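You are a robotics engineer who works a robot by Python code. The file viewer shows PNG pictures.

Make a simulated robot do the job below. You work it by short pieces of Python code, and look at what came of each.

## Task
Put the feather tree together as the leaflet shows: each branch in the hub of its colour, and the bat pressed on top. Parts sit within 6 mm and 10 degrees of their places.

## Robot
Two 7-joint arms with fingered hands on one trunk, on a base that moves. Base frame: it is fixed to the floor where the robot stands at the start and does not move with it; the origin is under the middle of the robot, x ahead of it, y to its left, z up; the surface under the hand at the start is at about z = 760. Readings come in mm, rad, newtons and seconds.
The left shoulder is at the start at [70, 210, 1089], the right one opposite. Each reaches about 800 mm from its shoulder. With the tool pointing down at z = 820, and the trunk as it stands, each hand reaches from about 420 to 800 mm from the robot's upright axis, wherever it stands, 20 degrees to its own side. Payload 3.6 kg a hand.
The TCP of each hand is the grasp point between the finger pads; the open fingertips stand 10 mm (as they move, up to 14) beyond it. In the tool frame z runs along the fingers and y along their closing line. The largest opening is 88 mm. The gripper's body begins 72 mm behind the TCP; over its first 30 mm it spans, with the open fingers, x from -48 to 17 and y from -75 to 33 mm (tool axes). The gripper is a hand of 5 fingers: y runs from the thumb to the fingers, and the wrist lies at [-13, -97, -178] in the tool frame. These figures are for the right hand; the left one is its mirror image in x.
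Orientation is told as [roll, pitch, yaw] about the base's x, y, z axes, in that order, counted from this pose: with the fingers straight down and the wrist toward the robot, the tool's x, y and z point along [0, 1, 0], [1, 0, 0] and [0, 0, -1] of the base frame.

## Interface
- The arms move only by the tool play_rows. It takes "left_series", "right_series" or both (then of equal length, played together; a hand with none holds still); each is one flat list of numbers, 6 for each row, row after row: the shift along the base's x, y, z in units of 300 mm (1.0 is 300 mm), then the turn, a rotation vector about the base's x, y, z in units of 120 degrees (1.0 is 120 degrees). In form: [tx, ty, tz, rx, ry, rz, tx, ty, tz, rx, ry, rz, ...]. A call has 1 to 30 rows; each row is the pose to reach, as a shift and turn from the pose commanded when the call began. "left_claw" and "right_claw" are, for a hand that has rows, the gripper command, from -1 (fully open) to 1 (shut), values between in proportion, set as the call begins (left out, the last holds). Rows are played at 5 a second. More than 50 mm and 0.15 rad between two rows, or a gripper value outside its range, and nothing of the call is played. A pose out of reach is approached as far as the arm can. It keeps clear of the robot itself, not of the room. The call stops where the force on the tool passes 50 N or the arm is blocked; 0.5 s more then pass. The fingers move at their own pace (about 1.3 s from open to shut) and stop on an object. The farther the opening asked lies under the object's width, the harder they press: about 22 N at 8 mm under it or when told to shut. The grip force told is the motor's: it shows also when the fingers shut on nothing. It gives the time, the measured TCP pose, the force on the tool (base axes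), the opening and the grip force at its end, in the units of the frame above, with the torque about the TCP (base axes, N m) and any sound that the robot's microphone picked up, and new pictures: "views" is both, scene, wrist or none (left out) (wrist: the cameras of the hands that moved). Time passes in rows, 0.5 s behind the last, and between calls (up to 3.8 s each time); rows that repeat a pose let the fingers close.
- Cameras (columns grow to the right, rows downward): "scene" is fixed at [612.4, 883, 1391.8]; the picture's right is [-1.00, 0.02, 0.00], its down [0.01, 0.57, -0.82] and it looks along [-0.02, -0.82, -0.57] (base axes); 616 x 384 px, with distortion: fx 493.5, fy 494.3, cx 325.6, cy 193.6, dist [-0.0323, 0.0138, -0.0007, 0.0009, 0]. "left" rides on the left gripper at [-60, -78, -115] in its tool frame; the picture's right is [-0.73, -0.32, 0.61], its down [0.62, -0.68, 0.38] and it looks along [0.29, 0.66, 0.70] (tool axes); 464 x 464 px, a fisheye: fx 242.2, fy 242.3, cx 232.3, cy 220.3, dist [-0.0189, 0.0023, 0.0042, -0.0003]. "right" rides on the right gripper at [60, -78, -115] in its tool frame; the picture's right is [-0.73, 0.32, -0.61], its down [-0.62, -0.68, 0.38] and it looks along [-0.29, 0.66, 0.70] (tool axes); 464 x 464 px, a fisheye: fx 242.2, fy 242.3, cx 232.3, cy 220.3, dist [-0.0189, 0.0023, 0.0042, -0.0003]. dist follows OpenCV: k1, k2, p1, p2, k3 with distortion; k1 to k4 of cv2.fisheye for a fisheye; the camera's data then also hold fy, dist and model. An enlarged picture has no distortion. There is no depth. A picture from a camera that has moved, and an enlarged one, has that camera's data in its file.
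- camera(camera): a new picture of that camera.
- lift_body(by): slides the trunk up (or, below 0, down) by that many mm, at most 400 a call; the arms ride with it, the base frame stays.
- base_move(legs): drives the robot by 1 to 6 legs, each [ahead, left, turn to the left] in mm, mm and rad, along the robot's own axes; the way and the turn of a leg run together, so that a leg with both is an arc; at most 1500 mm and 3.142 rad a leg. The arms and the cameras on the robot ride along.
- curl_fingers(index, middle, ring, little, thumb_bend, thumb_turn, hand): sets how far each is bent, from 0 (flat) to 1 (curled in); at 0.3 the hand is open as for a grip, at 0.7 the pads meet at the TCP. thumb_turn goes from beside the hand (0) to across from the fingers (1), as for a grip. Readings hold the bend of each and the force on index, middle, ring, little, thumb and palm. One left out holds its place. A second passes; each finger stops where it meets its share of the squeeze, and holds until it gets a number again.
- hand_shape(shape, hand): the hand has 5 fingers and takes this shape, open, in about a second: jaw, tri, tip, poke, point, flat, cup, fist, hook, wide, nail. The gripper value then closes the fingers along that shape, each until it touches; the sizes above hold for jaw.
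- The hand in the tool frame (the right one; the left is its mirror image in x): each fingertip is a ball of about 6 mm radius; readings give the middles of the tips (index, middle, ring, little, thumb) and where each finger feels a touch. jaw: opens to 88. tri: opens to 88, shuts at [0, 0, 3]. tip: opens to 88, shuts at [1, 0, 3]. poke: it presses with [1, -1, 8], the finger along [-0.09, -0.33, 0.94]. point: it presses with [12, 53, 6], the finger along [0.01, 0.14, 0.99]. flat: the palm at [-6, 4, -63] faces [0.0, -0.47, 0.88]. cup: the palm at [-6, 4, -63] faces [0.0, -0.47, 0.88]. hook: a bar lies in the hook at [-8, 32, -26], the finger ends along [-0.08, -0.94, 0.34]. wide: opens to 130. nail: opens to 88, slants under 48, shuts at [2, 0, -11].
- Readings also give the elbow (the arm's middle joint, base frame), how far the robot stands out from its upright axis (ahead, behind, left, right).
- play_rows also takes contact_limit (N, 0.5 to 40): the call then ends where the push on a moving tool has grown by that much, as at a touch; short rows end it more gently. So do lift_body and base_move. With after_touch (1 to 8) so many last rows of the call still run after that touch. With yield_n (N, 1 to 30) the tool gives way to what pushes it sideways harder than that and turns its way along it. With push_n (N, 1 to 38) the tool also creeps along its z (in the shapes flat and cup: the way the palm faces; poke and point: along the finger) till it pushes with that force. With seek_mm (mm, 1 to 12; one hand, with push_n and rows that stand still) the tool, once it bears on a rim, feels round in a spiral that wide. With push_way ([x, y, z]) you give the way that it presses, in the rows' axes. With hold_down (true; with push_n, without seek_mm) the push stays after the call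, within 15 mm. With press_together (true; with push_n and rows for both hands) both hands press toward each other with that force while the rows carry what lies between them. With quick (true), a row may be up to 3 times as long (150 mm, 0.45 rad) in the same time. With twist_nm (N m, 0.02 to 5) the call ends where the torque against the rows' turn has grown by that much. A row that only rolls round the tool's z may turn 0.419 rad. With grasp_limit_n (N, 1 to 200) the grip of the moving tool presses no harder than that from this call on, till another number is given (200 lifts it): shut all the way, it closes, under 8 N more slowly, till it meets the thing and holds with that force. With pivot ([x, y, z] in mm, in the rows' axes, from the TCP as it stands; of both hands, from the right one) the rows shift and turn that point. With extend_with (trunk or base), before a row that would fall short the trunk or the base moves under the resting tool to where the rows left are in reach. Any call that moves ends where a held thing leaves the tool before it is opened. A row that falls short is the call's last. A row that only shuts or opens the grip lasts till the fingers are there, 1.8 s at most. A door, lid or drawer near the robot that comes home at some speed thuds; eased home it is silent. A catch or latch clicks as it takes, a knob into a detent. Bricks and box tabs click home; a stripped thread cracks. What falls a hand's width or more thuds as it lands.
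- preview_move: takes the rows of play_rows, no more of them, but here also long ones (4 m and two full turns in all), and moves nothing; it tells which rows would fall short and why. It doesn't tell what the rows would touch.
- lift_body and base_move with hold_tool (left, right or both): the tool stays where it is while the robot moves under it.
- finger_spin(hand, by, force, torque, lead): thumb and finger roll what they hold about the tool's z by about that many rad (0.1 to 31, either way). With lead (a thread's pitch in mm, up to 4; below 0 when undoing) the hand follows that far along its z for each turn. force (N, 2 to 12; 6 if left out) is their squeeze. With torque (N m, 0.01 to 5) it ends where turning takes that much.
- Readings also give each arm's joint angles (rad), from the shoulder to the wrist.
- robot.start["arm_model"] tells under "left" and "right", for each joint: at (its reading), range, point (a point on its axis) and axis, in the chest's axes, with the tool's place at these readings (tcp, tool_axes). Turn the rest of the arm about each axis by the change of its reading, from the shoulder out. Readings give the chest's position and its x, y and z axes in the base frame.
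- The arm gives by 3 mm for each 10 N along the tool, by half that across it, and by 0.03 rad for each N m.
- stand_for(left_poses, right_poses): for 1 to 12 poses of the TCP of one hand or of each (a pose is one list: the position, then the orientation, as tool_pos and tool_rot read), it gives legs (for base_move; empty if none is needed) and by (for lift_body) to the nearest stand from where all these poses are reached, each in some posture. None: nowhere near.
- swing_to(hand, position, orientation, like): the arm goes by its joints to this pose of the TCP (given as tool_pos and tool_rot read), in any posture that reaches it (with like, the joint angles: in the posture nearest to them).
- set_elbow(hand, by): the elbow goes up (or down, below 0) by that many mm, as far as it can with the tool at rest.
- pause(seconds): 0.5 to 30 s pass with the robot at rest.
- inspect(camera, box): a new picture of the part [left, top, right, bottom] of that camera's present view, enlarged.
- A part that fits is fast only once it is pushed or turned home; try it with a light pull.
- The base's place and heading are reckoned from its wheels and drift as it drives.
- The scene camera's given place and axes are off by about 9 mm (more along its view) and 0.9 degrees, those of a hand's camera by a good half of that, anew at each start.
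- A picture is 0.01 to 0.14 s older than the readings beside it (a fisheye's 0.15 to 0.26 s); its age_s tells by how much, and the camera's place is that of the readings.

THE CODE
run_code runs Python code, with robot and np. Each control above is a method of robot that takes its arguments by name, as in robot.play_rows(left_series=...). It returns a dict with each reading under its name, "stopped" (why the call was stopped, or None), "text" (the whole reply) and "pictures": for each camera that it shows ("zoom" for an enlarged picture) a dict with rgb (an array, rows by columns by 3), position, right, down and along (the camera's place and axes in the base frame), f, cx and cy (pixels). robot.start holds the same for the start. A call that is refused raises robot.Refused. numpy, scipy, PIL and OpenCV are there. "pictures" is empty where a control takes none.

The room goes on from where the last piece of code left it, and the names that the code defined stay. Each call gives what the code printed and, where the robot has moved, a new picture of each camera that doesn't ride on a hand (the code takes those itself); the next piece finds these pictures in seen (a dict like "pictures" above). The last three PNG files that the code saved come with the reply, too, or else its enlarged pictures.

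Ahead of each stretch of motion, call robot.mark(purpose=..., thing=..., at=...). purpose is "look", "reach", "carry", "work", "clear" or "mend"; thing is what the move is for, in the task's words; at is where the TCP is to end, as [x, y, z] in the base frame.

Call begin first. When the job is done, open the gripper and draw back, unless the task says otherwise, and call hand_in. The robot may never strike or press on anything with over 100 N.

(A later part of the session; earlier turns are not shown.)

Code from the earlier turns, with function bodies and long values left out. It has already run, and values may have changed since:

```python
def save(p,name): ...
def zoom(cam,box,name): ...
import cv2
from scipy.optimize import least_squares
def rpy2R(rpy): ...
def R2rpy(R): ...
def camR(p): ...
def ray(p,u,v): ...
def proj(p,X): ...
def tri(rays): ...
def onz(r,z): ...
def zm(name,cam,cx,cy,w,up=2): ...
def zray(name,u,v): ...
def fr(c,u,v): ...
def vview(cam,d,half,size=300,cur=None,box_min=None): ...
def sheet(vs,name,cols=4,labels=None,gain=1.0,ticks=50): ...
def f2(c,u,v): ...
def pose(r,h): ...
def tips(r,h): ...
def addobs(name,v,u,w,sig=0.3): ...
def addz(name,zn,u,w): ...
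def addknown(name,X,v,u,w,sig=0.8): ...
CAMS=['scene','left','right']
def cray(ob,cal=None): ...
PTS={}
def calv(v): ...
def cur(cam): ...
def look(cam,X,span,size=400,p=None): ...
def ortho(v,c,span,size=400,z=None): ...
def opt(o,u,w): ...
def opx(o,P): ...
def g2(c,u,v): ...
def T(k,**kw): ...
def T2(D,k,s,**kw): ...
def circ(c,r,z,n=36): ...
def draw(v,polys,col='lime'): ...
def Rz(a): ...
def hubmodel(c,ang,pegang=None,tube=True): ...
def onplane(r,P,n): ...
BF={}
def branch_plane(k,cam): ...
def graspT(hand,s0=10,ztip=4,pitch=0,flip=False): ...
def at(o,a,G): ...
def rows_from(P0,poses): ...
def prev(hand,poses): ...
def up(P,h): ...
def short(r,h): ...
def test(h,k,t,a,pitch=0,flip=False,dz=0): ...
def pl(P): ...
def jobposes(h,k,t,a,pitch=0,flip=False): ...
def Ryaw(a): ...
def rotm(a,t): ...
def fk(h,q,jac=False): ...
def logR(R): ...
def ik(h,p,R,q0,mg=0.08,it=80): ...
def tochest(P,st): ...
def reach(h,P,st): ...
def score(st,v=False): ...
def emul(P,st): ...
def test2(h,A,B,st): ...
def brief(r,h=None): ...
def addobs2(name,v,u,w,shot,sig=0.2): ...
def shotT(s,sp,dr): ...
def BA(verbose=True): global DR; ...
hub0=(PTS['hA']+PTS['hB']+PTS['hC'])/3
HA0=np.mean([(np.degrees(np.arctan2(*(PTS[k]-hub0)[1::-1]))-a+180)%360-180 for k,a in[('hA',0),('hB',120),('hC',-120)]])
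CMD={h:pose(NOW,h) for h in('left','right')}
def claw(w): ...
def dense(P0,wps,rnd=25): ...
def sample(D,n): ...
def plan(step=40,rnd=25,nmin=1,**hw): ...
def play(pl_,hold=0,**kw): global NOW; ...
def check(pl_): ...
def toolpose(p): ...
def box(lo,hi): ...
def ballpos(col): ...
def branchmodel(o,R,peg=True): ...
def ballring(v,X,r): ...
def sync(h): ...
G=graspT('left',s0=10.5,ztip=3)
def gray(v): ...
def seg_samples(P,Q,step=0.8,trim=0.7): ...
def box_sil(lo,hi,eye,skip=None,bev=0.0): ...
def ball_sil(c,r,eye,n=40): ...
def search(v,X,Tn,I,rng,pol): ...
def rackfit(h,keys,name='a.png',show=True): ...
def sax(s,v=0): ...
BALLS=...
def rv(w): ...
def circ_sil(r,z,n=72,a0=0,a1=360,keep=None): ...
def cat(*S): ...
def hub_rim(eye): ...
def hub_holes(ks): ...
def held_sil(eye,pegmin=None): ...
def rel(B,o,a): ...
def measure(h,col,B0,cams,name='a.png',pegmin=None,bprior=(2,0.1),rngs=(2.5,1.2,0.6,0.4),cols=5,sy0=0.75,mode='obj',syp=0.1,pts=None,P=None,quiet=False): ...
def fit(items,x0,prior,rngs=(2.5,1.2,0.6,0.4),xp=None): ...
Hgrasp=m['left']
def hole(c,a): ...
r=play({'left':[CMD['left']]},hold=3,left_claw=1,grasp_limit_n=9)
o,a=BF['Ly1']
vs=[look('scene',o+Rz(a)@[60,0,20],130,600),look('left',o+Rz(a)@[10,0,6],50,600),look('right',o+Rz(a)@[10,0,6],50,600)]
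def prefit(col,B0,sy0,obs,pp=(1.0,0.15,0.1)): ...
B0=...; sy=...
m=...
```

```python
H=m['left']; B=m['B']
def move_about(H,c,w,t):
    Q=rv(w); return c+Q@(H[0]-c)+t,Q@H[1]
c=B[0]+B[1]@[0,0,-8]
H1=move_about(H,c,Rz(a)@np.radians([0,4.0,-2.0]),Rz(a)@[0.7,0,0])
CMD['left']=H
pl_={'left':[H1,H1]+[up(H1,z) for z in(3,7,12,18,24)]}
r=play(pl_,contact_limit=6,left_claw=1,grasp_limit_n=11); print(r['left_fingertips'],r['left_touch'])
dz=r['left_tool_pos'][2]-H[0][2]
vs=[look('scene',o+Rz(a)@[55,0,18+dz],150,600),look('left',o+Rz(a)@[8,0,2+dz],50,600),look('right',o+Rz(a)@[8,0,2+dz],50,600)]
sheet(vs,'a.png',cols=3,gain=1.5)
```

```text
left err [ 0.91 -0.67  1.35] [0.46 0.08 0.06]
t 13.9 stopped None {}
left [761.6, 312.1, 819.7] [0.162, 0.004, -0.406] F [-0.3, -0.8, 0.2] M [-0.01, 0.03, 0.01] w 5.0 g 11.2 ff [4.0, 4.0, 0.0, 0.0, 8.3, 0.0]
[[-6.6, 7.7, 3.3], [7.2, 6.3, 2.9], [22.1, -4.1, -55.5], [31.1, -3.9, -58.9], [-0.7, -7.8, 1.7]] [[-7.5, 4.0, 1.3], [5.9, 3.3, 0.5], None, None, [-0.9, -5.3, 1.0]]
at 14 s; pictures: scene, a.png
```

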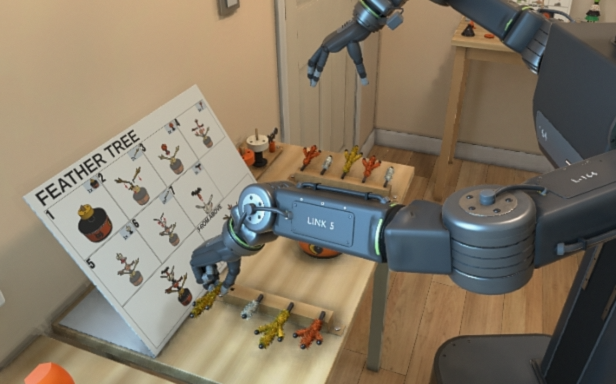

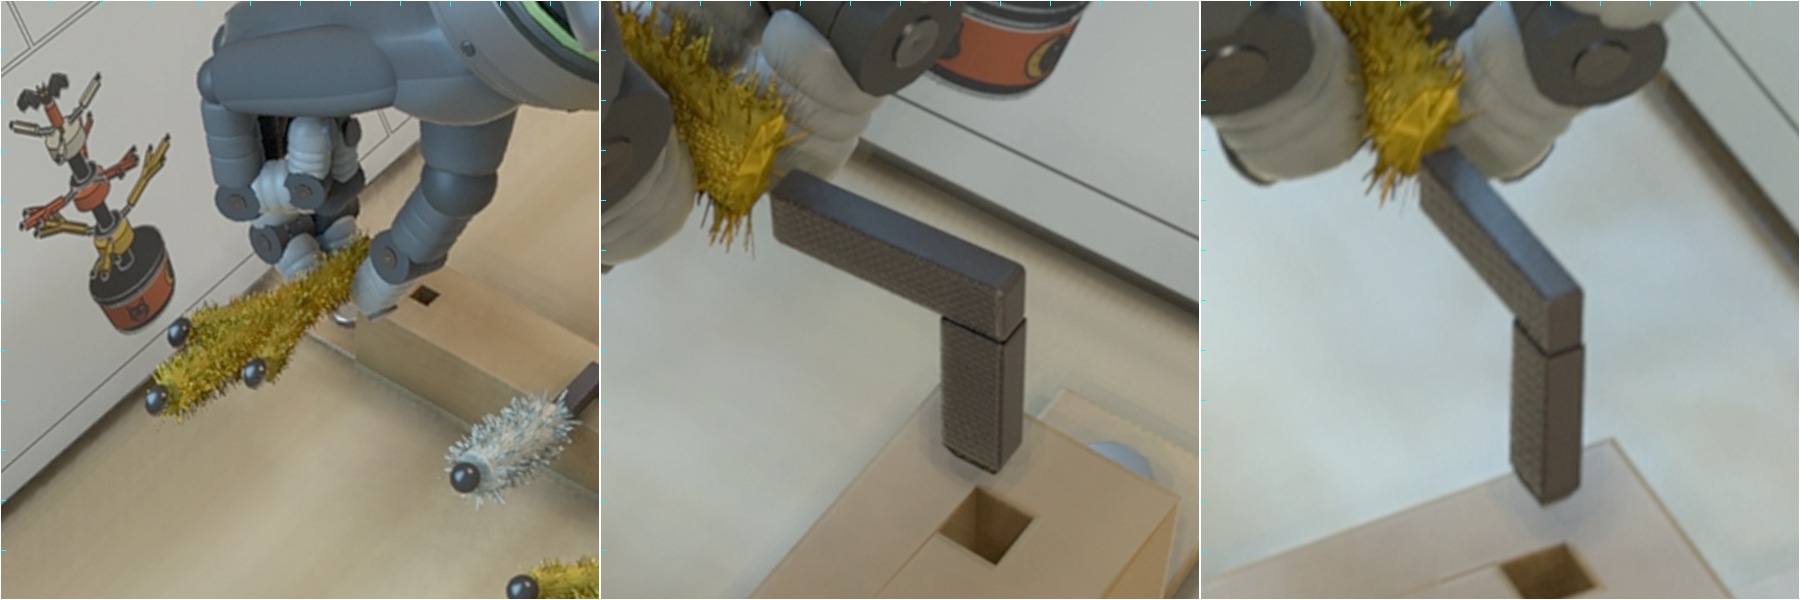

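```python
vheld=vs
# twig balls of untouched branches: Ly2 / Lo from left+scene, Ry / Ro1 from right+scene
def ballcentre(v,X,r=3.95):
    x,info=fit([(v,lambda x:(np.eye(3),X+x),lambda e:ball_sil(np.zeros(3),r,e,32),1)],np.zeros(3),np.array([2,2,2.]),(2.5,1.2,.6,.4)); return X+x
def ballmeas(cams,X,P):
    vs=[look(c,X,24,240,P[c]) for c in cams]; out=[]
    for v,c in zip(vs,cams):
        Y=ballcentre(v,X); out.append(ray(v,*proj(v,Y)[0]))
    return out,vs
P={c:cur(c) for c in CAMS}
allv=[]
for k,cams in [('Ly2',['scene','right']),('Lo',['scene','right']),('Ry',['scene','right']),('Ro1',['scene','right'])]:
    o_,a_=BF[k]; res=[]
    for b in BALLS[k[1]]:
        rays,vv=ballmeas(cams,o_+Rz(a_)@b,P); allv+=vv; X,e=tri(rays); print(k,b,Rz(-a_)@(X-o_),np.round(e,2))
sheet(allv,'a.png',cols=6,gain=1.4)
```

```text
Ly2 [108.7    0.    26.98] [108.88  -0.41  26.2 ] [0.16 0.16]
Ly2 [85.04 19.2  21.52] [85.87 18.62 23.16] [0.29 0.29]
Ly2 [ 85.04 -19.2   21.52] [ 85.84 -19.48  23.11] [0.25 0.25]
Traceback (most recent call last):
  File "code41", line 16, in <module>
    rays,vv=ballmeas(cams,o_+Rz(a_)@b,P); allv+=vv; X,e=tri(rays); print(k,b,Rz(-a_)@(X-o_),np.round(e,2))
            ~~~~~~~~^^^^^^^^^^^^^^^^^^^^
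  File "code41", line 7, in ballmeas
    vs=[look(c,X,24,240,P[c]) for c in cams]; out=[]
        ~~~~^^^^^^^^^^^^^^^^^
  File "code14", line 15, in look
    return calv(vview(cam,dn,span/2/dist,size=size,cur=p))
                ~~~~~^^^^^^^^^^^^^^^^^^^^^^^^^^^^^^^^^^^^
  File "code10", line 15, in vview
    z=robot.inspect(camera=cam,box=[int(l),int(t),int(r_),int(b_)])['pictures']['zoom']
      ~~~~~~~~~~~~~^^^^^^^^^^^^^^^^^^^^^^^^^^^^^^^^^^^^^^^^^^^^^^^^
Refused: -5 is not a number from 0 to 464
at 14 s; pictures: 510_zoom.png, 511_zoom.png, 512_zoom.png
```

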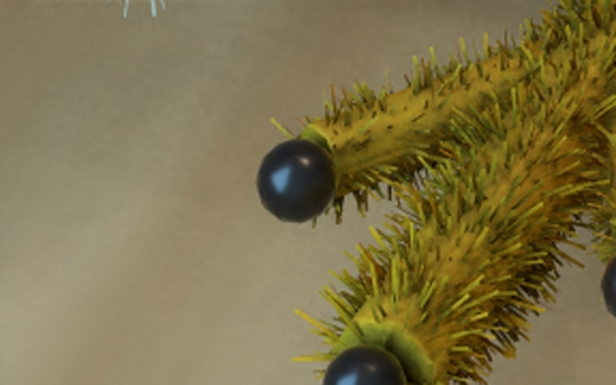

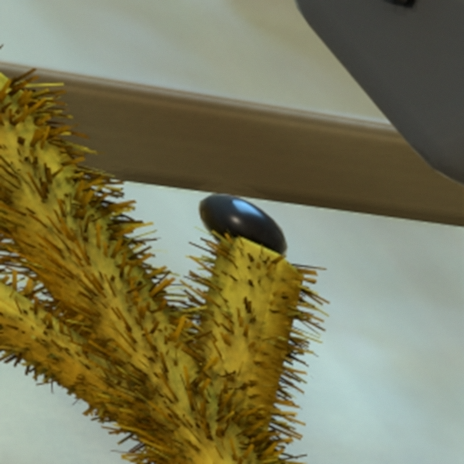

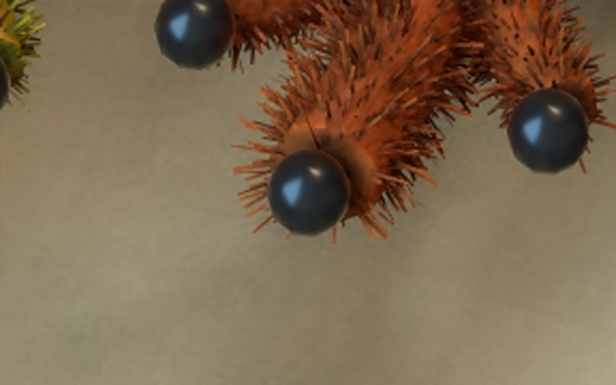

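```python
allv=[]
for k,cams in [('Ry',['scene','right']),('Ro1',['scene','right'])]:
    o_,a_=BF[k]
    for i,b in enumerate(BALLS[k[1]]):
        b=b+[0,0,1.5*(i>0)]
        try: rays,vv=ballmeas(cams,o_+Rz(a_)@b,P); allv+=vv; X,e=tri(rays); print(k,b,Rz(-a_)@(X-o_),np.round(e,2))
        except Exception as e: print(k,e)
sheet(allv,'b.png',cols=6,gain=1.4)
BALLS['y']=[np.array([108.8,0,26.6]),np.array([85.8,19.1,23.5]),np.array([85.8,-19.1,23.5])]
B0,sy=prefit('y',(o+[0,0,28],Rz(a)),0.6,[(vheld[0],(156,400),BALLS['y'][0]),(vheld[0],(254,372),BALLS['y'][1]),(vheld[0],(179,332),BALLS['y'][2]),(vheld[1],(399,342),[-3,3,0]),(vheld[2],(347,355),[-3,3,0]),(vheld[1],(342,318),[3,3,0])],pp=(3,.15,.1)); rel(B0,o,a)
m=measure('left','y',B0,dict(left=dict(rack=['Lw','Ly2'],rballs=False),right=dict(rack=['Lw','Ly2'],rballs=False),scene=dict(bar=False,balls=[0,1,2])),sy0=sy,rngs=(2,1.2,.6,.4))
rel(m['B'],o,a)
```

```text
Ry [108.7    0.    26.98] [107.53   0.21  27.46] [0.29 0.29]
Ry [85.04 19.2  23.02] [84.41 19.21 24.13] [0.3 0.3]
Ry [ 85.04 -19.2   23.02] [ 84.44 -18.84  24.29] [0.28 0.28]
Ro1 [84.5   0.   21.39] [83.45  0.22 21.8 ] [0.29 0.29]
Ro1 [67.26 19.2  18.91] [67.01 19.18 20.24] [0.3 0.3]
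Ro1 [ 67.26 -19.2   18.91] [ 67.1  -18.86  20.2 ] [0.31 0.31]
prefit cost 2.2 sy 0.612
  seat: origin [ 0.1  -0.6  27.88] peg tip [-0.61 -0.17 13.91] rot [1.76 2.91 0.41]
left cam err [-0.46 -0.71  0.49] [-0.06  0.03  0.05]
right cam err [ 1.04  0.19 -0.59] [-0.04  0.01  0.02]
scene cam err [ 0.27 -0.09  0.15] [ 0. -0. -0.]
{'n': 325, 'inl': 0.89, 'med': 0.068} branch change [-0.21  0.67 -0.31] [ 0.55 -0.44  0.27] sy 0.617 0.0
  seat: origin [ 0.68 -0.24 27.39] peg tip [ 0.13  0.13 13.41] rot [1.54 2.25 0.69]
at 14 s; pictures: b.png, a.png
```

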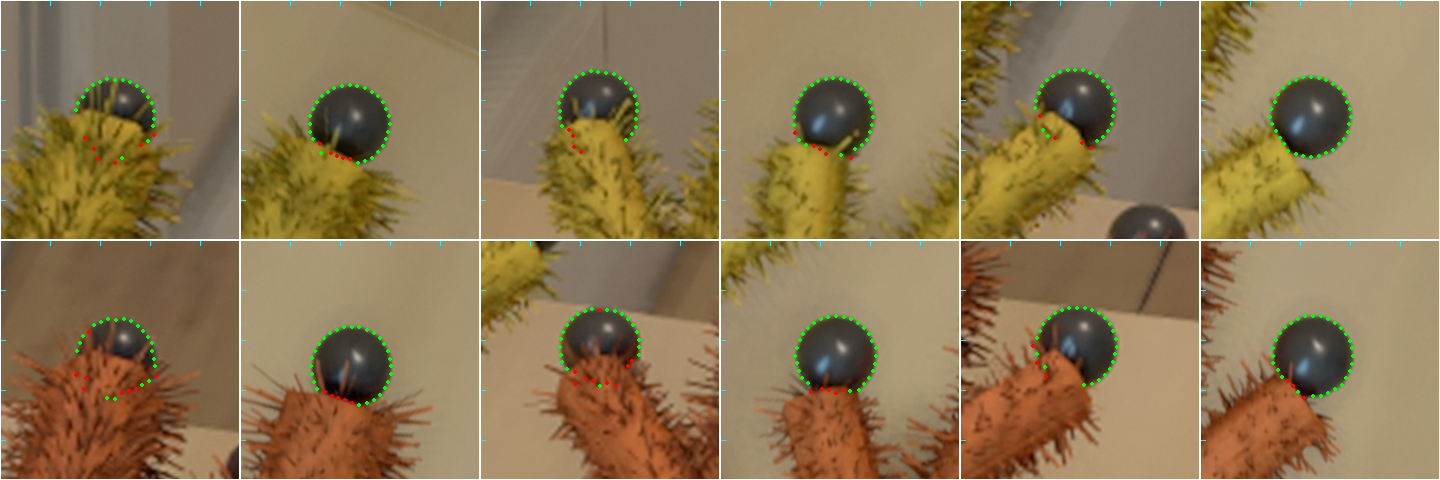

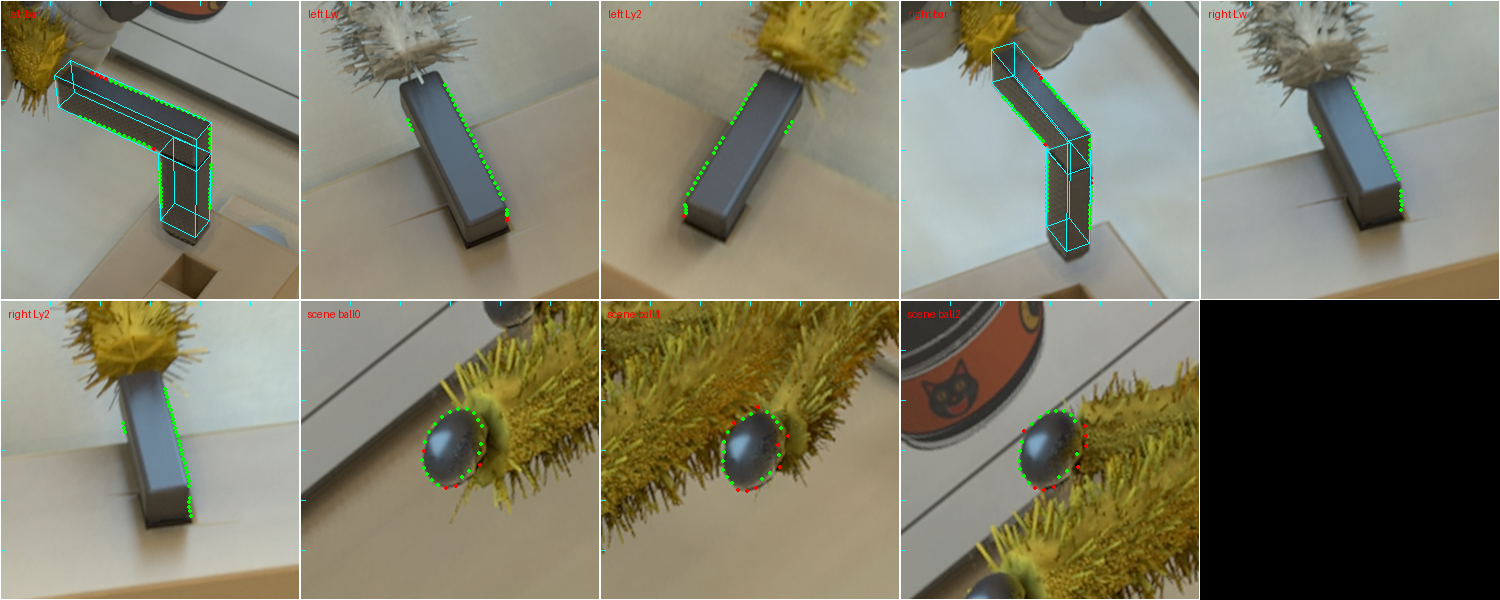

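```python
B1=m['B']; sy=m['sy']; Pm=m['P']
BALLS0={'y':[np.array([108.6,0,26.9]),np.array([85.5,19.1,23.7]),np.array([85.5,-19.1,23.7])],'o':[np.array([84.5,0,21.3]),np.array([68.1,19.0,19.7]),np.array([68.1,-19.0,19.7])],'w':[np.array([58.1,0,15.4])]}
def setdroop(d):
    Q=rv(np.radians([0,-d,0])); c=np.array([13,0,0.])
    for k in BALLS0: BALLS[k]=[c+Q@(b-c) for b in BALLS0[k]]
m=measure('left','y',B1,dict(left=dict(rack=['Lw','Ly2'],rballs=False),right=dict(rack=['Lw','Ly2'],rballs=False)),sy0=sy,rngs=(1.2,.6,.4),P=Pm,name=None,quiet=True); rel(m['B'],o,a)
for d in(0,1,2,3):
    setdroop(d); B0=(B1[0],B1[1]@rv(np.radians([0,d,0])))
    m=measure('left','y',B0,dict(left=dict(rack=['Lw','Ly2'],rballs=False),right=dict(rack=['Lw','Ly2'],rballs=False),scene=dict(bar=False,balls=[0,1,2])),sy0=sy,rngs=(2,1.2,.6,.4),P=Pm,name='d%d.png'%d if d in(1,2) else None,quiet=True)
    print(d); rel(m['B'],o,a)
```

```text
{'n': 254, 'inl': 0.94, 'med': 0.043} branch change [-0.58  0.37  0.52] [ 0.84 -1.68  2.73] sy 0.595 0.0001
  seat: origin [ 0.9  -0.34 27.56] peg tip [ 0.68 -0.3  13.56] rot [0.21 0.9  3.41]
{'n': 326, 'inl': 0.89, 'med': 0.069} branch change [ 0.17  0.15 -0.24] [-0.01  0.01  0.06] sy 0.62 0.0
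0
  seat: origin [ 0.88 -0.36 27.15] peg tip [ 0.32  0.01 13.17] rot [1.55 2.26 0.75]
{'n': 325, 'inl': 0.9, 'med': 0.073} branch change [ 0.34  0.31 -0.25] [ 0.28 -0.13  0.18] sy 0.617 0.0002
1
  seat: origin [ 1.1  -0.49 27.06] peg tip [ 0.38 -0.13 13.09] rot [1.5  2.94 0.88]
{'n': 326, 'inl': 0.88, 'med': 0.067} branch change [ 0.64  0.52 -0.41] [ 0.74 -0.22  0.35] sy 0.61 0.0001
2
  seat: origin [ 1.42 -0.74 26.78] peg tip [ 0.57 -0.37 12.81] rot [1.57 3.48 1.07]
{'n': 326, 'inl': 0.85, 'med': 0.061} branch change [ 0.78  0.64 -0.43] [ 1.15 -0.11  0.45] sy 0.599 0.0004
3
  seat: origin [ 1.59 -0.85 26.67] peg tip [ 0.58 -0.42 12.71] rot [1.81 4.14 1.2 ]
at 14 s; pictures: d1.png, d2.png
```

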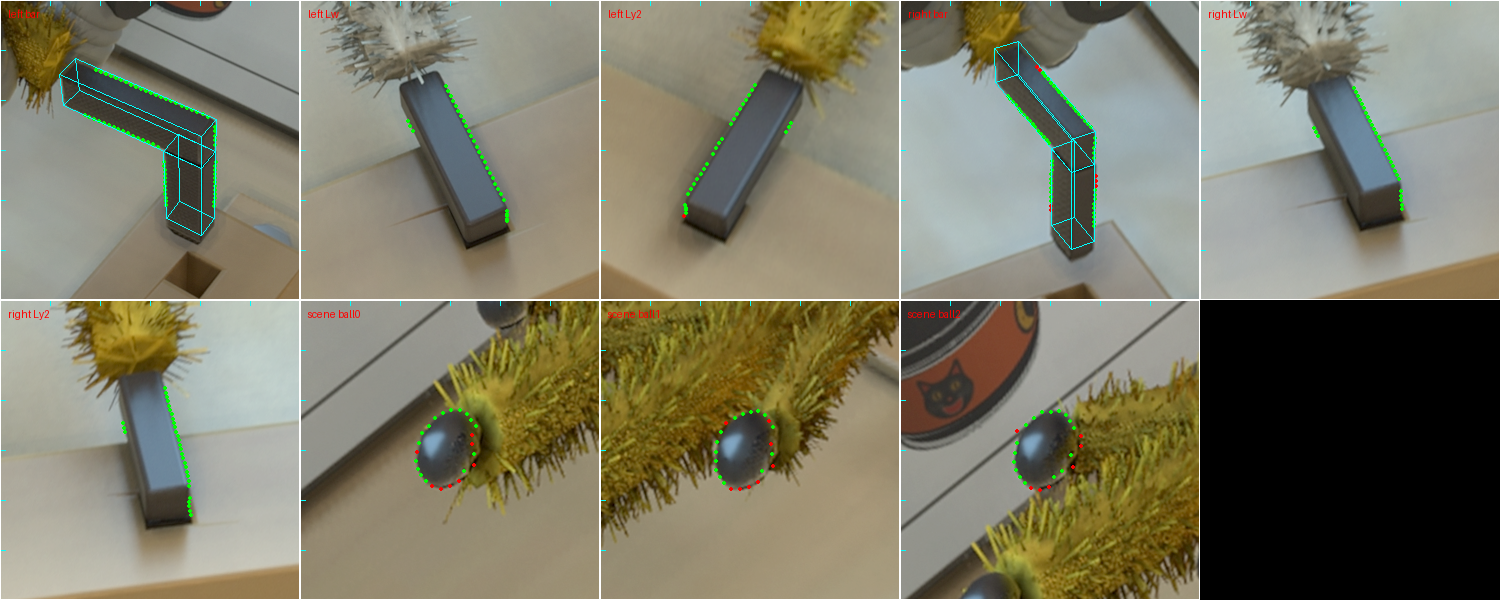

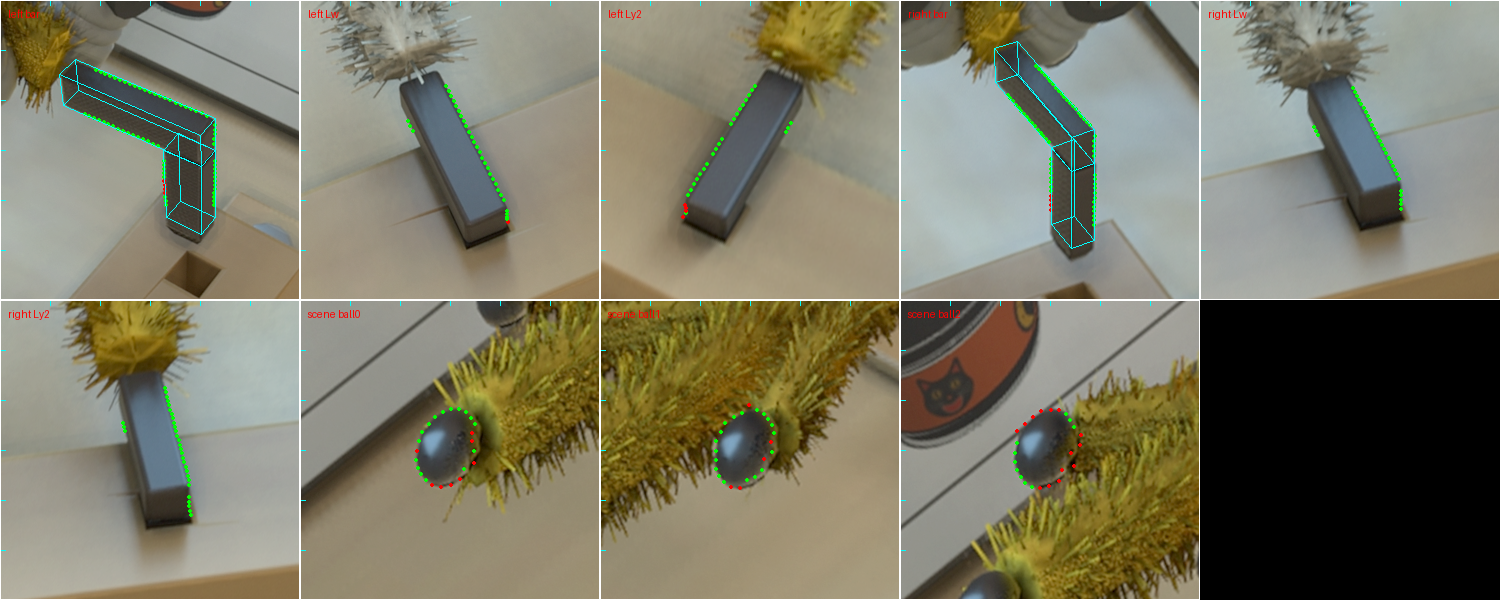

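```python
import inspect as _i
SZP=0.05; SZ0=1.0; SXP=0.02
def measure(h,col,B0,cams,name='a.png',pegmin=None,bprior=(2,0.1),rngs=(2,1.2,0.6,0.4),cols=5,sy0=0.62,syp=0.1,P=None,quiet=False,sz0=None):
    names=list(cams); P=P or {c:cur(c) for c in names}; items=[];vs=[];lb=[]; sz0=sz0 or SZ0
    piv={c:(toolpose(P[c])[0] if c!='scene' else np.array(B0[0])) for c in names}
    def ctf(x,c):
        i=9+6*names.index(c); Q=rv(x[i+3:i+6]); return Q,piv[c]-Q@piv[c]+x[i:i+3]
    def btf(x): Q=rv(x[3:6]); g=B0[0]+B0[1]@[15,0,3]; return Q@B0[1],g+Q@(B0[0]-g)+x[:3]
    g0=sax(10.5)
    def stf(x):
        R,t=btf(x); S=np.diag([1+x[7],sy0+x[6],sz0+x[8]]); return R@S,t+R@(g0-S@g0)
    def comp(a,b): return a[0]@b[0],a[0]@b[1]+a[1]
    R_,t_=stf(np.zeros(9))
    for c,s in cams.items():
        def add(X,span,tf,sils,label):
            try: v=look(c,X,span,300,P[c])
            except Exception as e: print(c,label,e); return
            vs.append(v); lb.append(c+' '+label)
            for sil,pol in sils: items.append((v,tf,sil,pol))
        tfb=lambda x,c=c:comp(ctf(x,c),stf(x))
        if s.get('bar',True): add(t_+R_@[6,0,-3],42,tfb,[(lambda e:held_sil(e,pegmin),1)],'bar')
        for i in s.get('balls',[]): b=BALLS[col][i]; add(t_+R_@b,30,tfb,[(lambda e,b=b:ball_sil(b,3.95,e,24),1)],'ball%d'%i)
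        for k in s.get('rack',[]):
            o,a=BF[k]; R=Rz(a); tf=lambda x,c=c,o=o,R=R:comp(ctf(x,c),(R,o))
            add(o+R@[8,0,3],40,tf,[(lambda eye:box_sil([-3,-3,0.2],[20,3,6.2],eye,skip=lambda X:(X[:,0]>17)|((X[:,2]<1)&(X[:,0]<14)),bev=0.12),1)],k)
            if k in PTS and s.get('rballs',False): b=R.T@(PTS[k]-o); add(PTS[k],24,tf,[(lambda e,b=b:ball_sil(b,4,e,24),1)],k)
        if 'hub' in s:
            o,a,ks=s['hub']; tf=lambda x,c=c,o=o,a=a:comp(ctf(x,c),(Rz(a),o))
            add(o-[0,0,6],66,tf,[(hub_rim,0)]+([(lambda e,ks=ks:hub_holes(ks),1)] if ks else []),'hub')
    prior=np.array([bprior[0]]*3+[bprior[1]]*3+[syp,SXP,SZP]+sum([[1.2]*3+[.002]*3 if c!='scene' else [0.2]*3+[.0002]*3 for c in names],[]))
    x,info=fit(items,np.zeros(len(prior)),prior,rngs)
    Rb,tb=btf(x); out=dict(B=(tb,Rb),info=info,views=vs,x=x,sy=sy0+x[6],P=P); Rs,ts=stf(x)
    for v,l in zip(vs,lb):
        c=l.split()[0]; Q,t=ctf(x,c)
        if l.endswith('bar'): v['lines']=draw(v,[q@Q.T+t for q in branchmodel(ts,Rs)],'cyan')['lines']
    for c in names:
        Q,t=ctf(x,c); i=9+6*names.index(c); out['ctf',c]=(Q,t)
        if not quiet: print(c,'cam err',x[i:i+3],np.degrees(x[i+3:i+6]))
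        if c!='scene': TP=toolpose(P[c]); out[c]=(Q.T@(TP[0]-t),Q.T@TP[1])
    if name: sheet(vs,name,cols=min(cols,len(vs)),labels=lb,gain=1.4)
    print(info,'branch change',x[:3],np.degrees(x[3:6]),'sx,sy,sz',round(1+x[7],3),round(sy0+x[6],3),round(sz0+x[8],3))
    return out
for d in(0,1.5):
    setdroop(d)
    m=measure('left','y',B1,dict(left=dict(rack=['Lw','Ly2']),right=dict(rack=['Lw','Ly2']),scene=dict(bar=False,balls=[0,1,2])),sy0=sy,P=Pm,name='d%d.png'%d,quiet=True,rngs=(3,2,1.2,.6,.4))
    print(d); rel(m['B'],o,a)
```

```text
{'n': 326, 'inl': 0.85, 'med': 0.074} branch change [ 0.17  0.21 -0.14] [-0.1  -0.11  0.1 ] sx,sy,sz 1.003 0.617 1.018
0
  seat: origin [ 0.94 -0.36 27.27] peg tip [ 0.37 -0.02 13.28] rot [1.4  2.31 0.78]
{'n': 326, 'inl': 0.88, 'med': 0.062} branch change [ 0.18  0.37 -0.43] [-0.58  0.59  0.3 ] sx,sy,sz 1.007 0.616 0.981
1.5
  seat: origin [ 1.06 -0.34 27.17] peg tip [ 0.32  0.11 13.19] rot [1.88 3.01 0.98]
at 14 s; pictures: d0.png, d1.png
```

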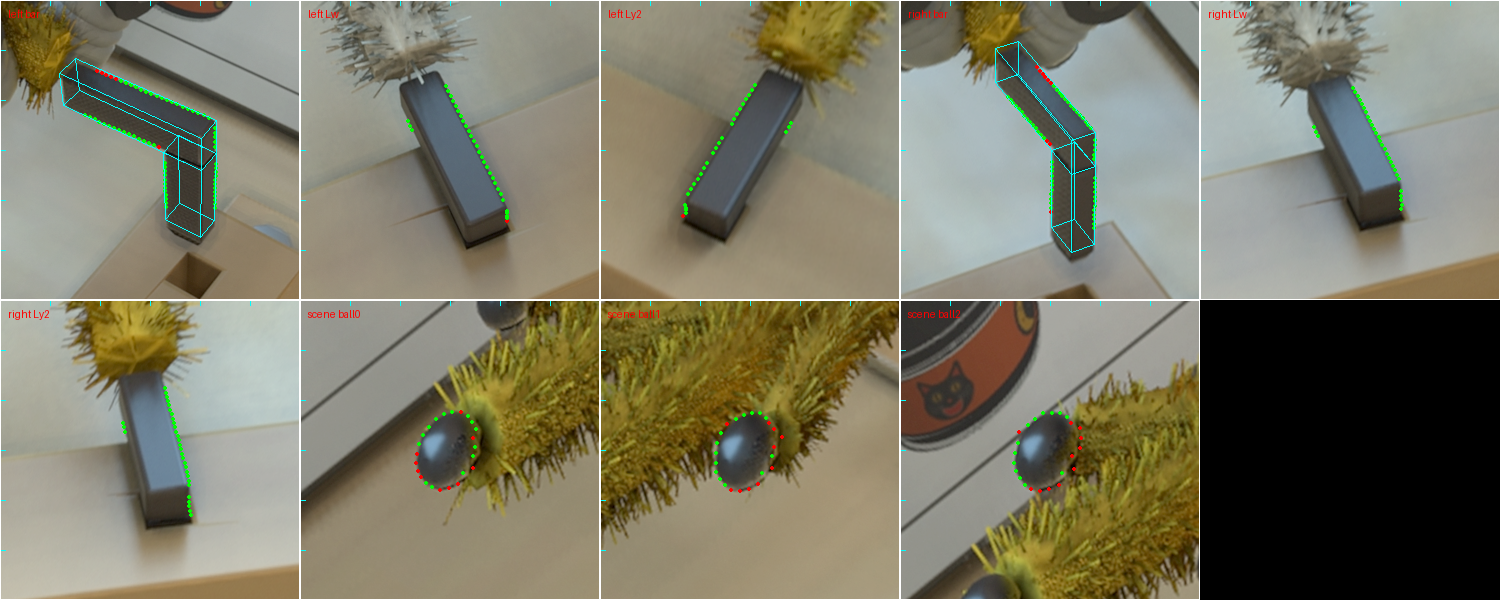

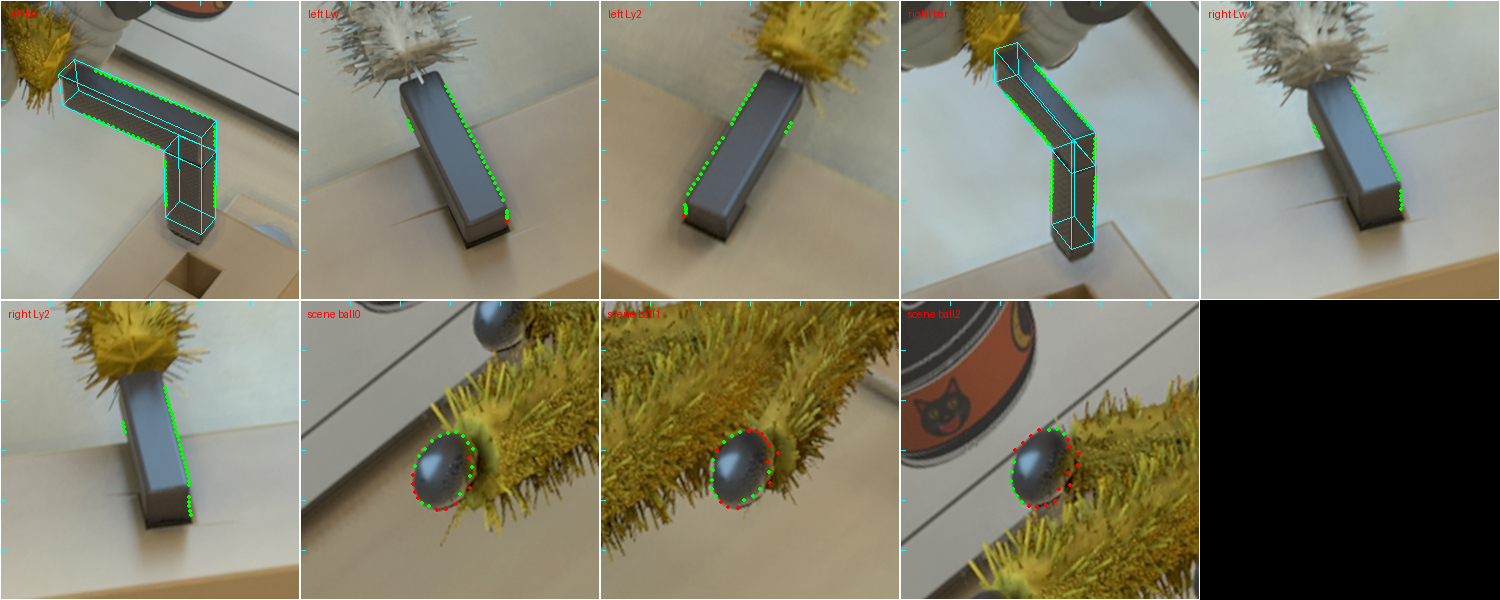

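```python
setdroop(1.0); SZP=0.002; SXP=0.001; TIP=16
m=measure('left','y',B1,dict(left=dict(rack=['Lw','Ly2']),right=dict(rack=['Lw','Ly2']),scene=dict(bar=False,balls=[0,1,2])),sy0=sy,P=Pm,name=None,quiet=True); rel(m['B'],o,a)
def inv(P): return -P[1].T@P[0],P[1].T
def mul(A,B): return A[0]+A[1]@B[0],A[1]@B[1]
GH=mul(inv(m['B']),m['left']); CMD['left']=m['left']; print(GH[0])
def seat(o,a,z=0,pitch=0): 
    R=Rz(a)@rv(np.radians([0,pitch,0])); return (np.array(o)+[0,0,z-8]+R@[0,0,8],R)
oA,aA=hole(hub0,HA0),HA0
Ht=mul(seat(oA,aA,20,-0.7),GH)
w1=(CMD['left'][0]+[-15,-15,70],CMD['left'][1])
p=plan(left=[w1,(Ht[0]+[15,10,22],Ht[1]),Ht],step=35); check(p)
r=play(p)
def handB(h): return mul(CMD[h],inv(GH))
B0=handB('left')
vs=[look(c,oA+[0,0,10],70,500) for c in CAMS]; vs=[draw(v,branchmodel(*B0)+hubmodel(hub0,HA0,tube=False)) for v in vs]; sheet(vs,'a.png',cols=3,gain=1.4)
```

```text
{'n': 326, 'inl': 0.88, 'med': 0.075} branch change [ 0.39  0.37 -0.57] [-0.57  0.34  0.24] sx,sy,sz 1.0 0.613 1.0
  seat: origin [ 1.14 -0.54 26.99] peg tip [ 0.43 -0.14 13.01] rot [1.65 2.9  0.92]
[31.7  -0.87  7.22]
{'left': 14} ['every row is in reach']
left err [ 0.16 -2.4   3.32] [-0.15  0.47 -0.01]
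t 17.2 stopped None {}
left [633.5, 148.7, 895.3] [0.219, -0.025, -1.216] F [0.6, -0.2, -0.3] M [-0.01, 0.0, -0.01] w 5.4 g 11.0 ff [4.2, 3.9, 0.0, 0.0, 8.1, 0.1]
at 17 s; pictures: scene, a.png
```

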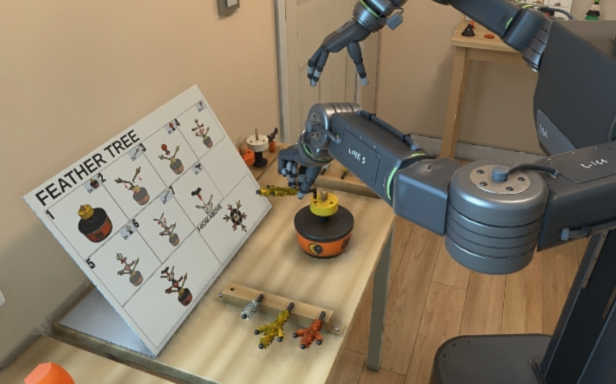

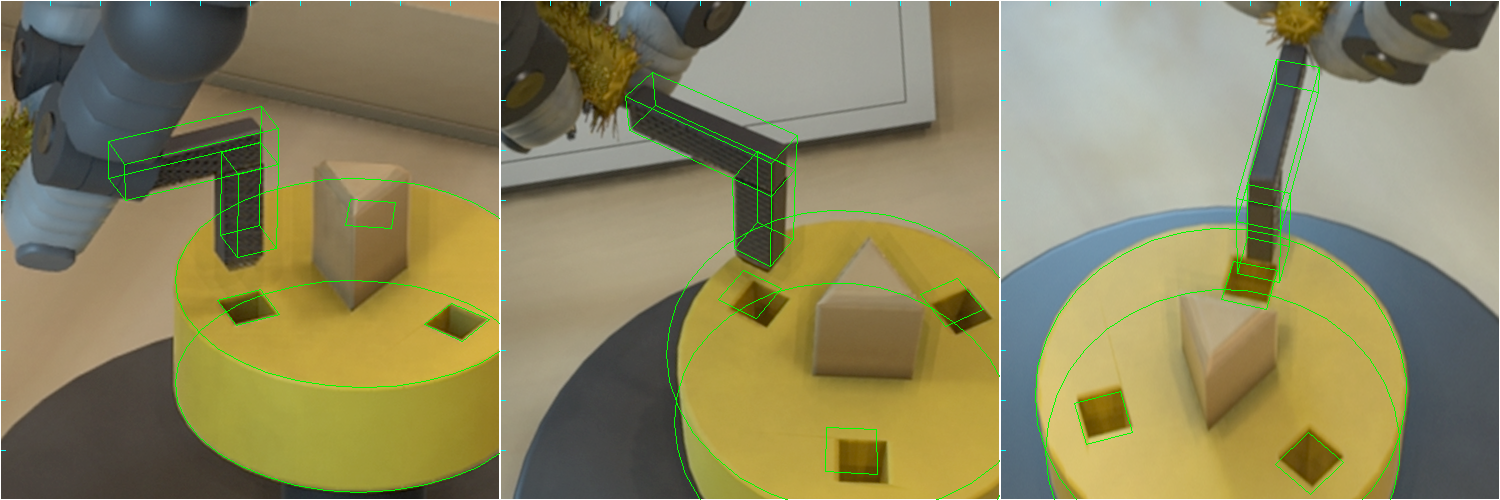

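```python
PEG=14
def rel(B,o,a):
    R=Rz(a); print('  seat: origin',R.T@(B[0]-o),'peg tip',R.T@(B[0]+B[1]@[0,0,-TIP]-o),'rot',np.degrees(logR(R.T@B[1])))
hb=(hub0,HA0,[0,1,2])
m=measure('left','y',up(B0,0.5),dict(left=dict(hub=hb),right=dict(hub=hb,balls=[0,1,2]),scene=dict(hub=(hub0,HA0,[0,1]),balls=[0,1,2])),sy0=0.61,rngs=(3,2,1.2,.6,.4),cols=6); rel(m['B'],oA,aA)
print('hand',m['left'][0]-CMD['left'][0],np.degrees(logR(m['left'][1]@CMD['left'][1].T)))
G2=mul(inv(m['B']),m['left']); print('slip',G2[0]-GH[0],np.degrees(logR(G2[1]@GH[1].T)))
```

```text
left cam err [-1.84 -0.45 -0.39] [ 0.13  0.11 -0.06]
right cam err [ 0.44 -0.13  1.16] [0.05 0.02 0.03]
scene cam err [ 0.2   0.06 -0.06] [-0. -0.  0.]
{'n': 782, 'inl': 0.87, 'med': 0.061} branch change [ 1.32  1.46 -0.23] [ 0.71 -0.03  1.36] sx,sy,sz 1.0 0.627 1.0
  seat: origin [ 0.84 -1.76 23.77] peg tip [ 0.99 -1.56  7.77] rot [ 0.7  -0.52  1.35]
hand [ 1.39  1.38 -0.85] [-0.22 -0.34 -0.1 ]
slip [ 0.01 -0.46 -1.19] [-0.99  0.1  -1.46]
at 17 s; pictures: a.png
```

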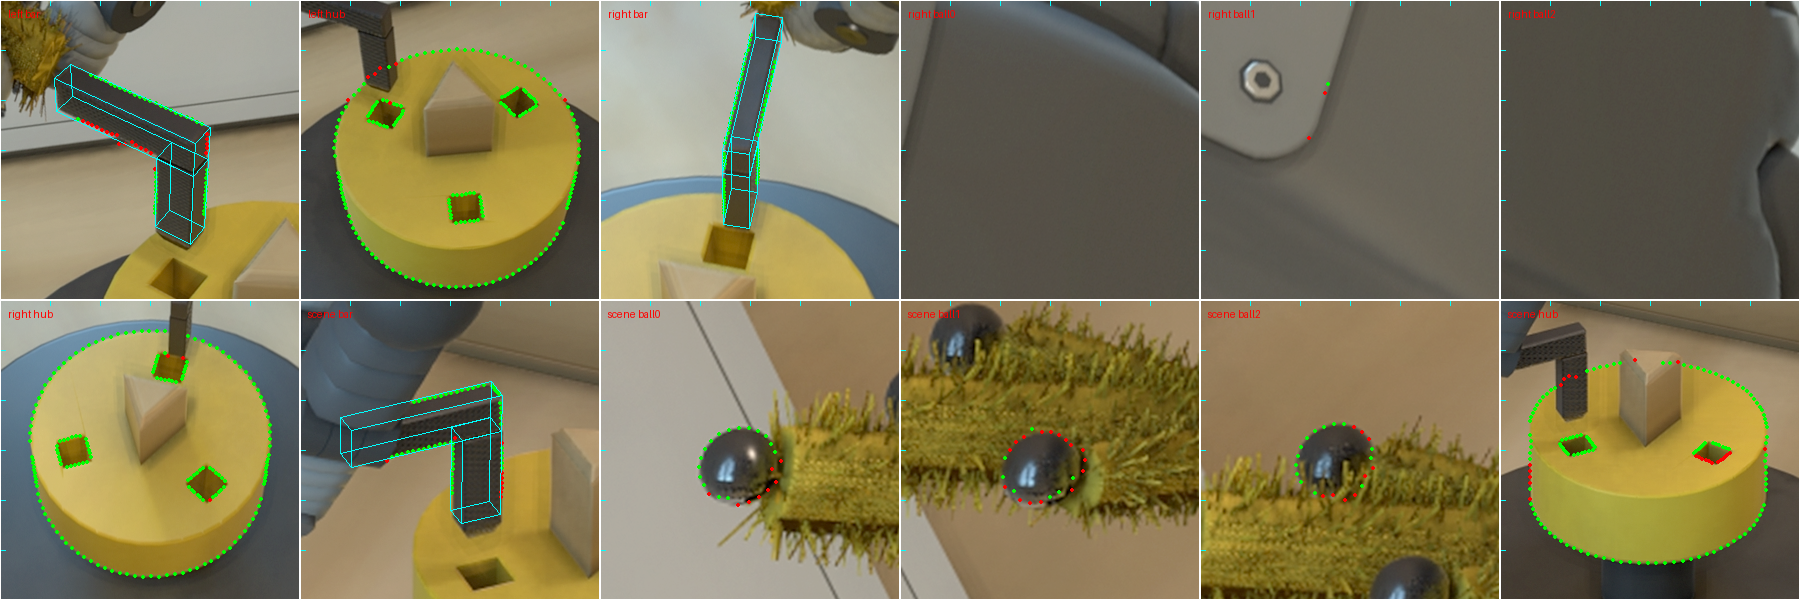

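```python
def toolview(h,X=(-30,0,8),span=50,size=400,p=None):
    """view fixed in the tool frame"""
    p=p or cur(h); TP=toolpose(p); v=look(h,TP[0]+TP[1]@np.array(X,float),span*1.6,700,p); return retool(v,TP,X,span,size)
def retool(v,TP,X,span,size):
    o=v['position']; d=TP[0]+TP[1]@np.array(X,float)-o; dist=np.linalg.norm(d); d/=dist; rt=np.cross(TP[1][:,2],d); rt/=np.linalg.norm(rt); dn=np.cross(d,rt)
    uu,vv=np.meshgrid(np.arange(size),np.arange(size)); k=(size-1)/2; Pp=o+dist*d+((uu-k)*span/size)[...,None]*rt+((vv-k)*span/size)[...,None]*dn
    q=proj(v,Pp.reshape(-1,3)).reshape(size,size,2).astype(np.float32); return dict(rgb=cv2.remap(v['rgb'],q[...,0],q[...,1],cv2.INTER_CUBIC))
TPold=toolpose(Pm['left'])
a1=retool(vheld[1],TPold,(-24,0,9),44,500); a2=toolview('left',(-24,0,9),44,500)
mix=dict(rgb=np.stack([a1['rgb'].mean(2),a2['rgb'].mean(2),a2['rgb'].mean(2)],-1).astype(np.uint8))
sheet([a1,a2,mix],'a.png',cols=3,gain=1.5)
```

```text
at 17 s; pictures: a.png
```

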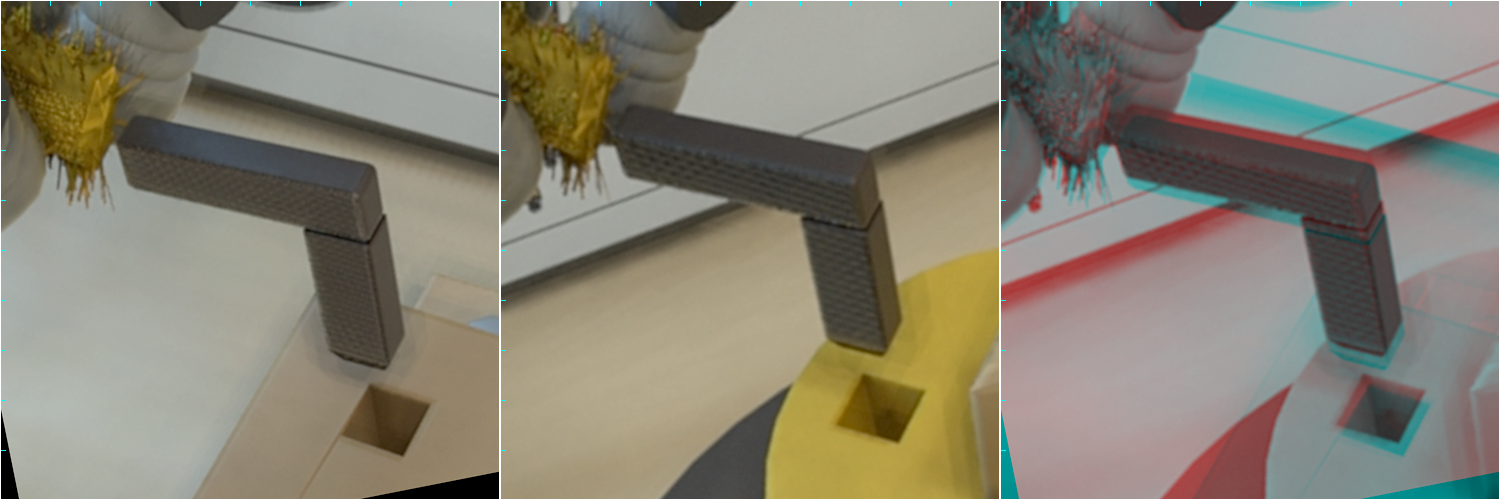

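```python
GH=mul(inv(m['B']),m['left']); CMD['left']=m['left']
Ht=mul(seat(oA,aA,17.5,-0.7),GH)
r=play(plan(left=[Ht],step=5),contact_limit=3)
m=measure('left','y',handB('left'),dict(left=dict(hub=hb),right=dict(hub=hb),scene=dict(hub=(hub0,HA0,[0,1]),balls=[0,1,2])),sy0=0.62,rngs=(3,2,1.2,.6,.4),cols=5,pegmin=-10); rel(m['B'],oA,aA)
print('hand',m['left'][0]-CMD['left'][0],np.degrees(logR(m['left'][1]@CMD['left'][1].T)))
G2=mul(inv(m['B']),m['left']); print('slip',G2[0]-GH[0],np.degrees(logR(G2[1]@GH[1].T)))
```

```text
left err [-2.05 -0.78  0.31] [0.2  0.2  0.26]
t 18.2 stopped None {}
left [631.5, 149.9, 888.6] [0.225, -0.038, -1.237] F [0.7, 0.2, 0.9] M [0.01, 0.0, -0.01] w 4.0 g 11.4 ff [4.0, 4.0, 0.0, 0.0, 7.5, 0.1]
left cam err [-1.25  1.17  0.4 ] [ 0.19  0.07 -0.09]
right cam err [0.58 0.07 1.15] [-0.02 -0.01  0.07]
scene cam err [ 0.2   0.08 -0.06] [-0.  0.  0.]
{'n': 758, 'inl': 0.83, 'med': 0.065} branch change [-0.77 -0.85 -0.68] [-0.63 -0.26 -0.91] sx,sy,sz 1.0 0.64 1.0
  seat: origin [-1.14 -0.27 16.83] peg tip [-0.95 -0.47  0.83] rot [-0.69 -0.69 -0.9 ]
hand [-1.04 -1.1  -0.24] [ 0.04 -0.01  0.31]
slip [-0.32  0.09  0.43] [ 0.74 -0.04  1.2 ]
at 18 s; pictures: scene, a.png
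```

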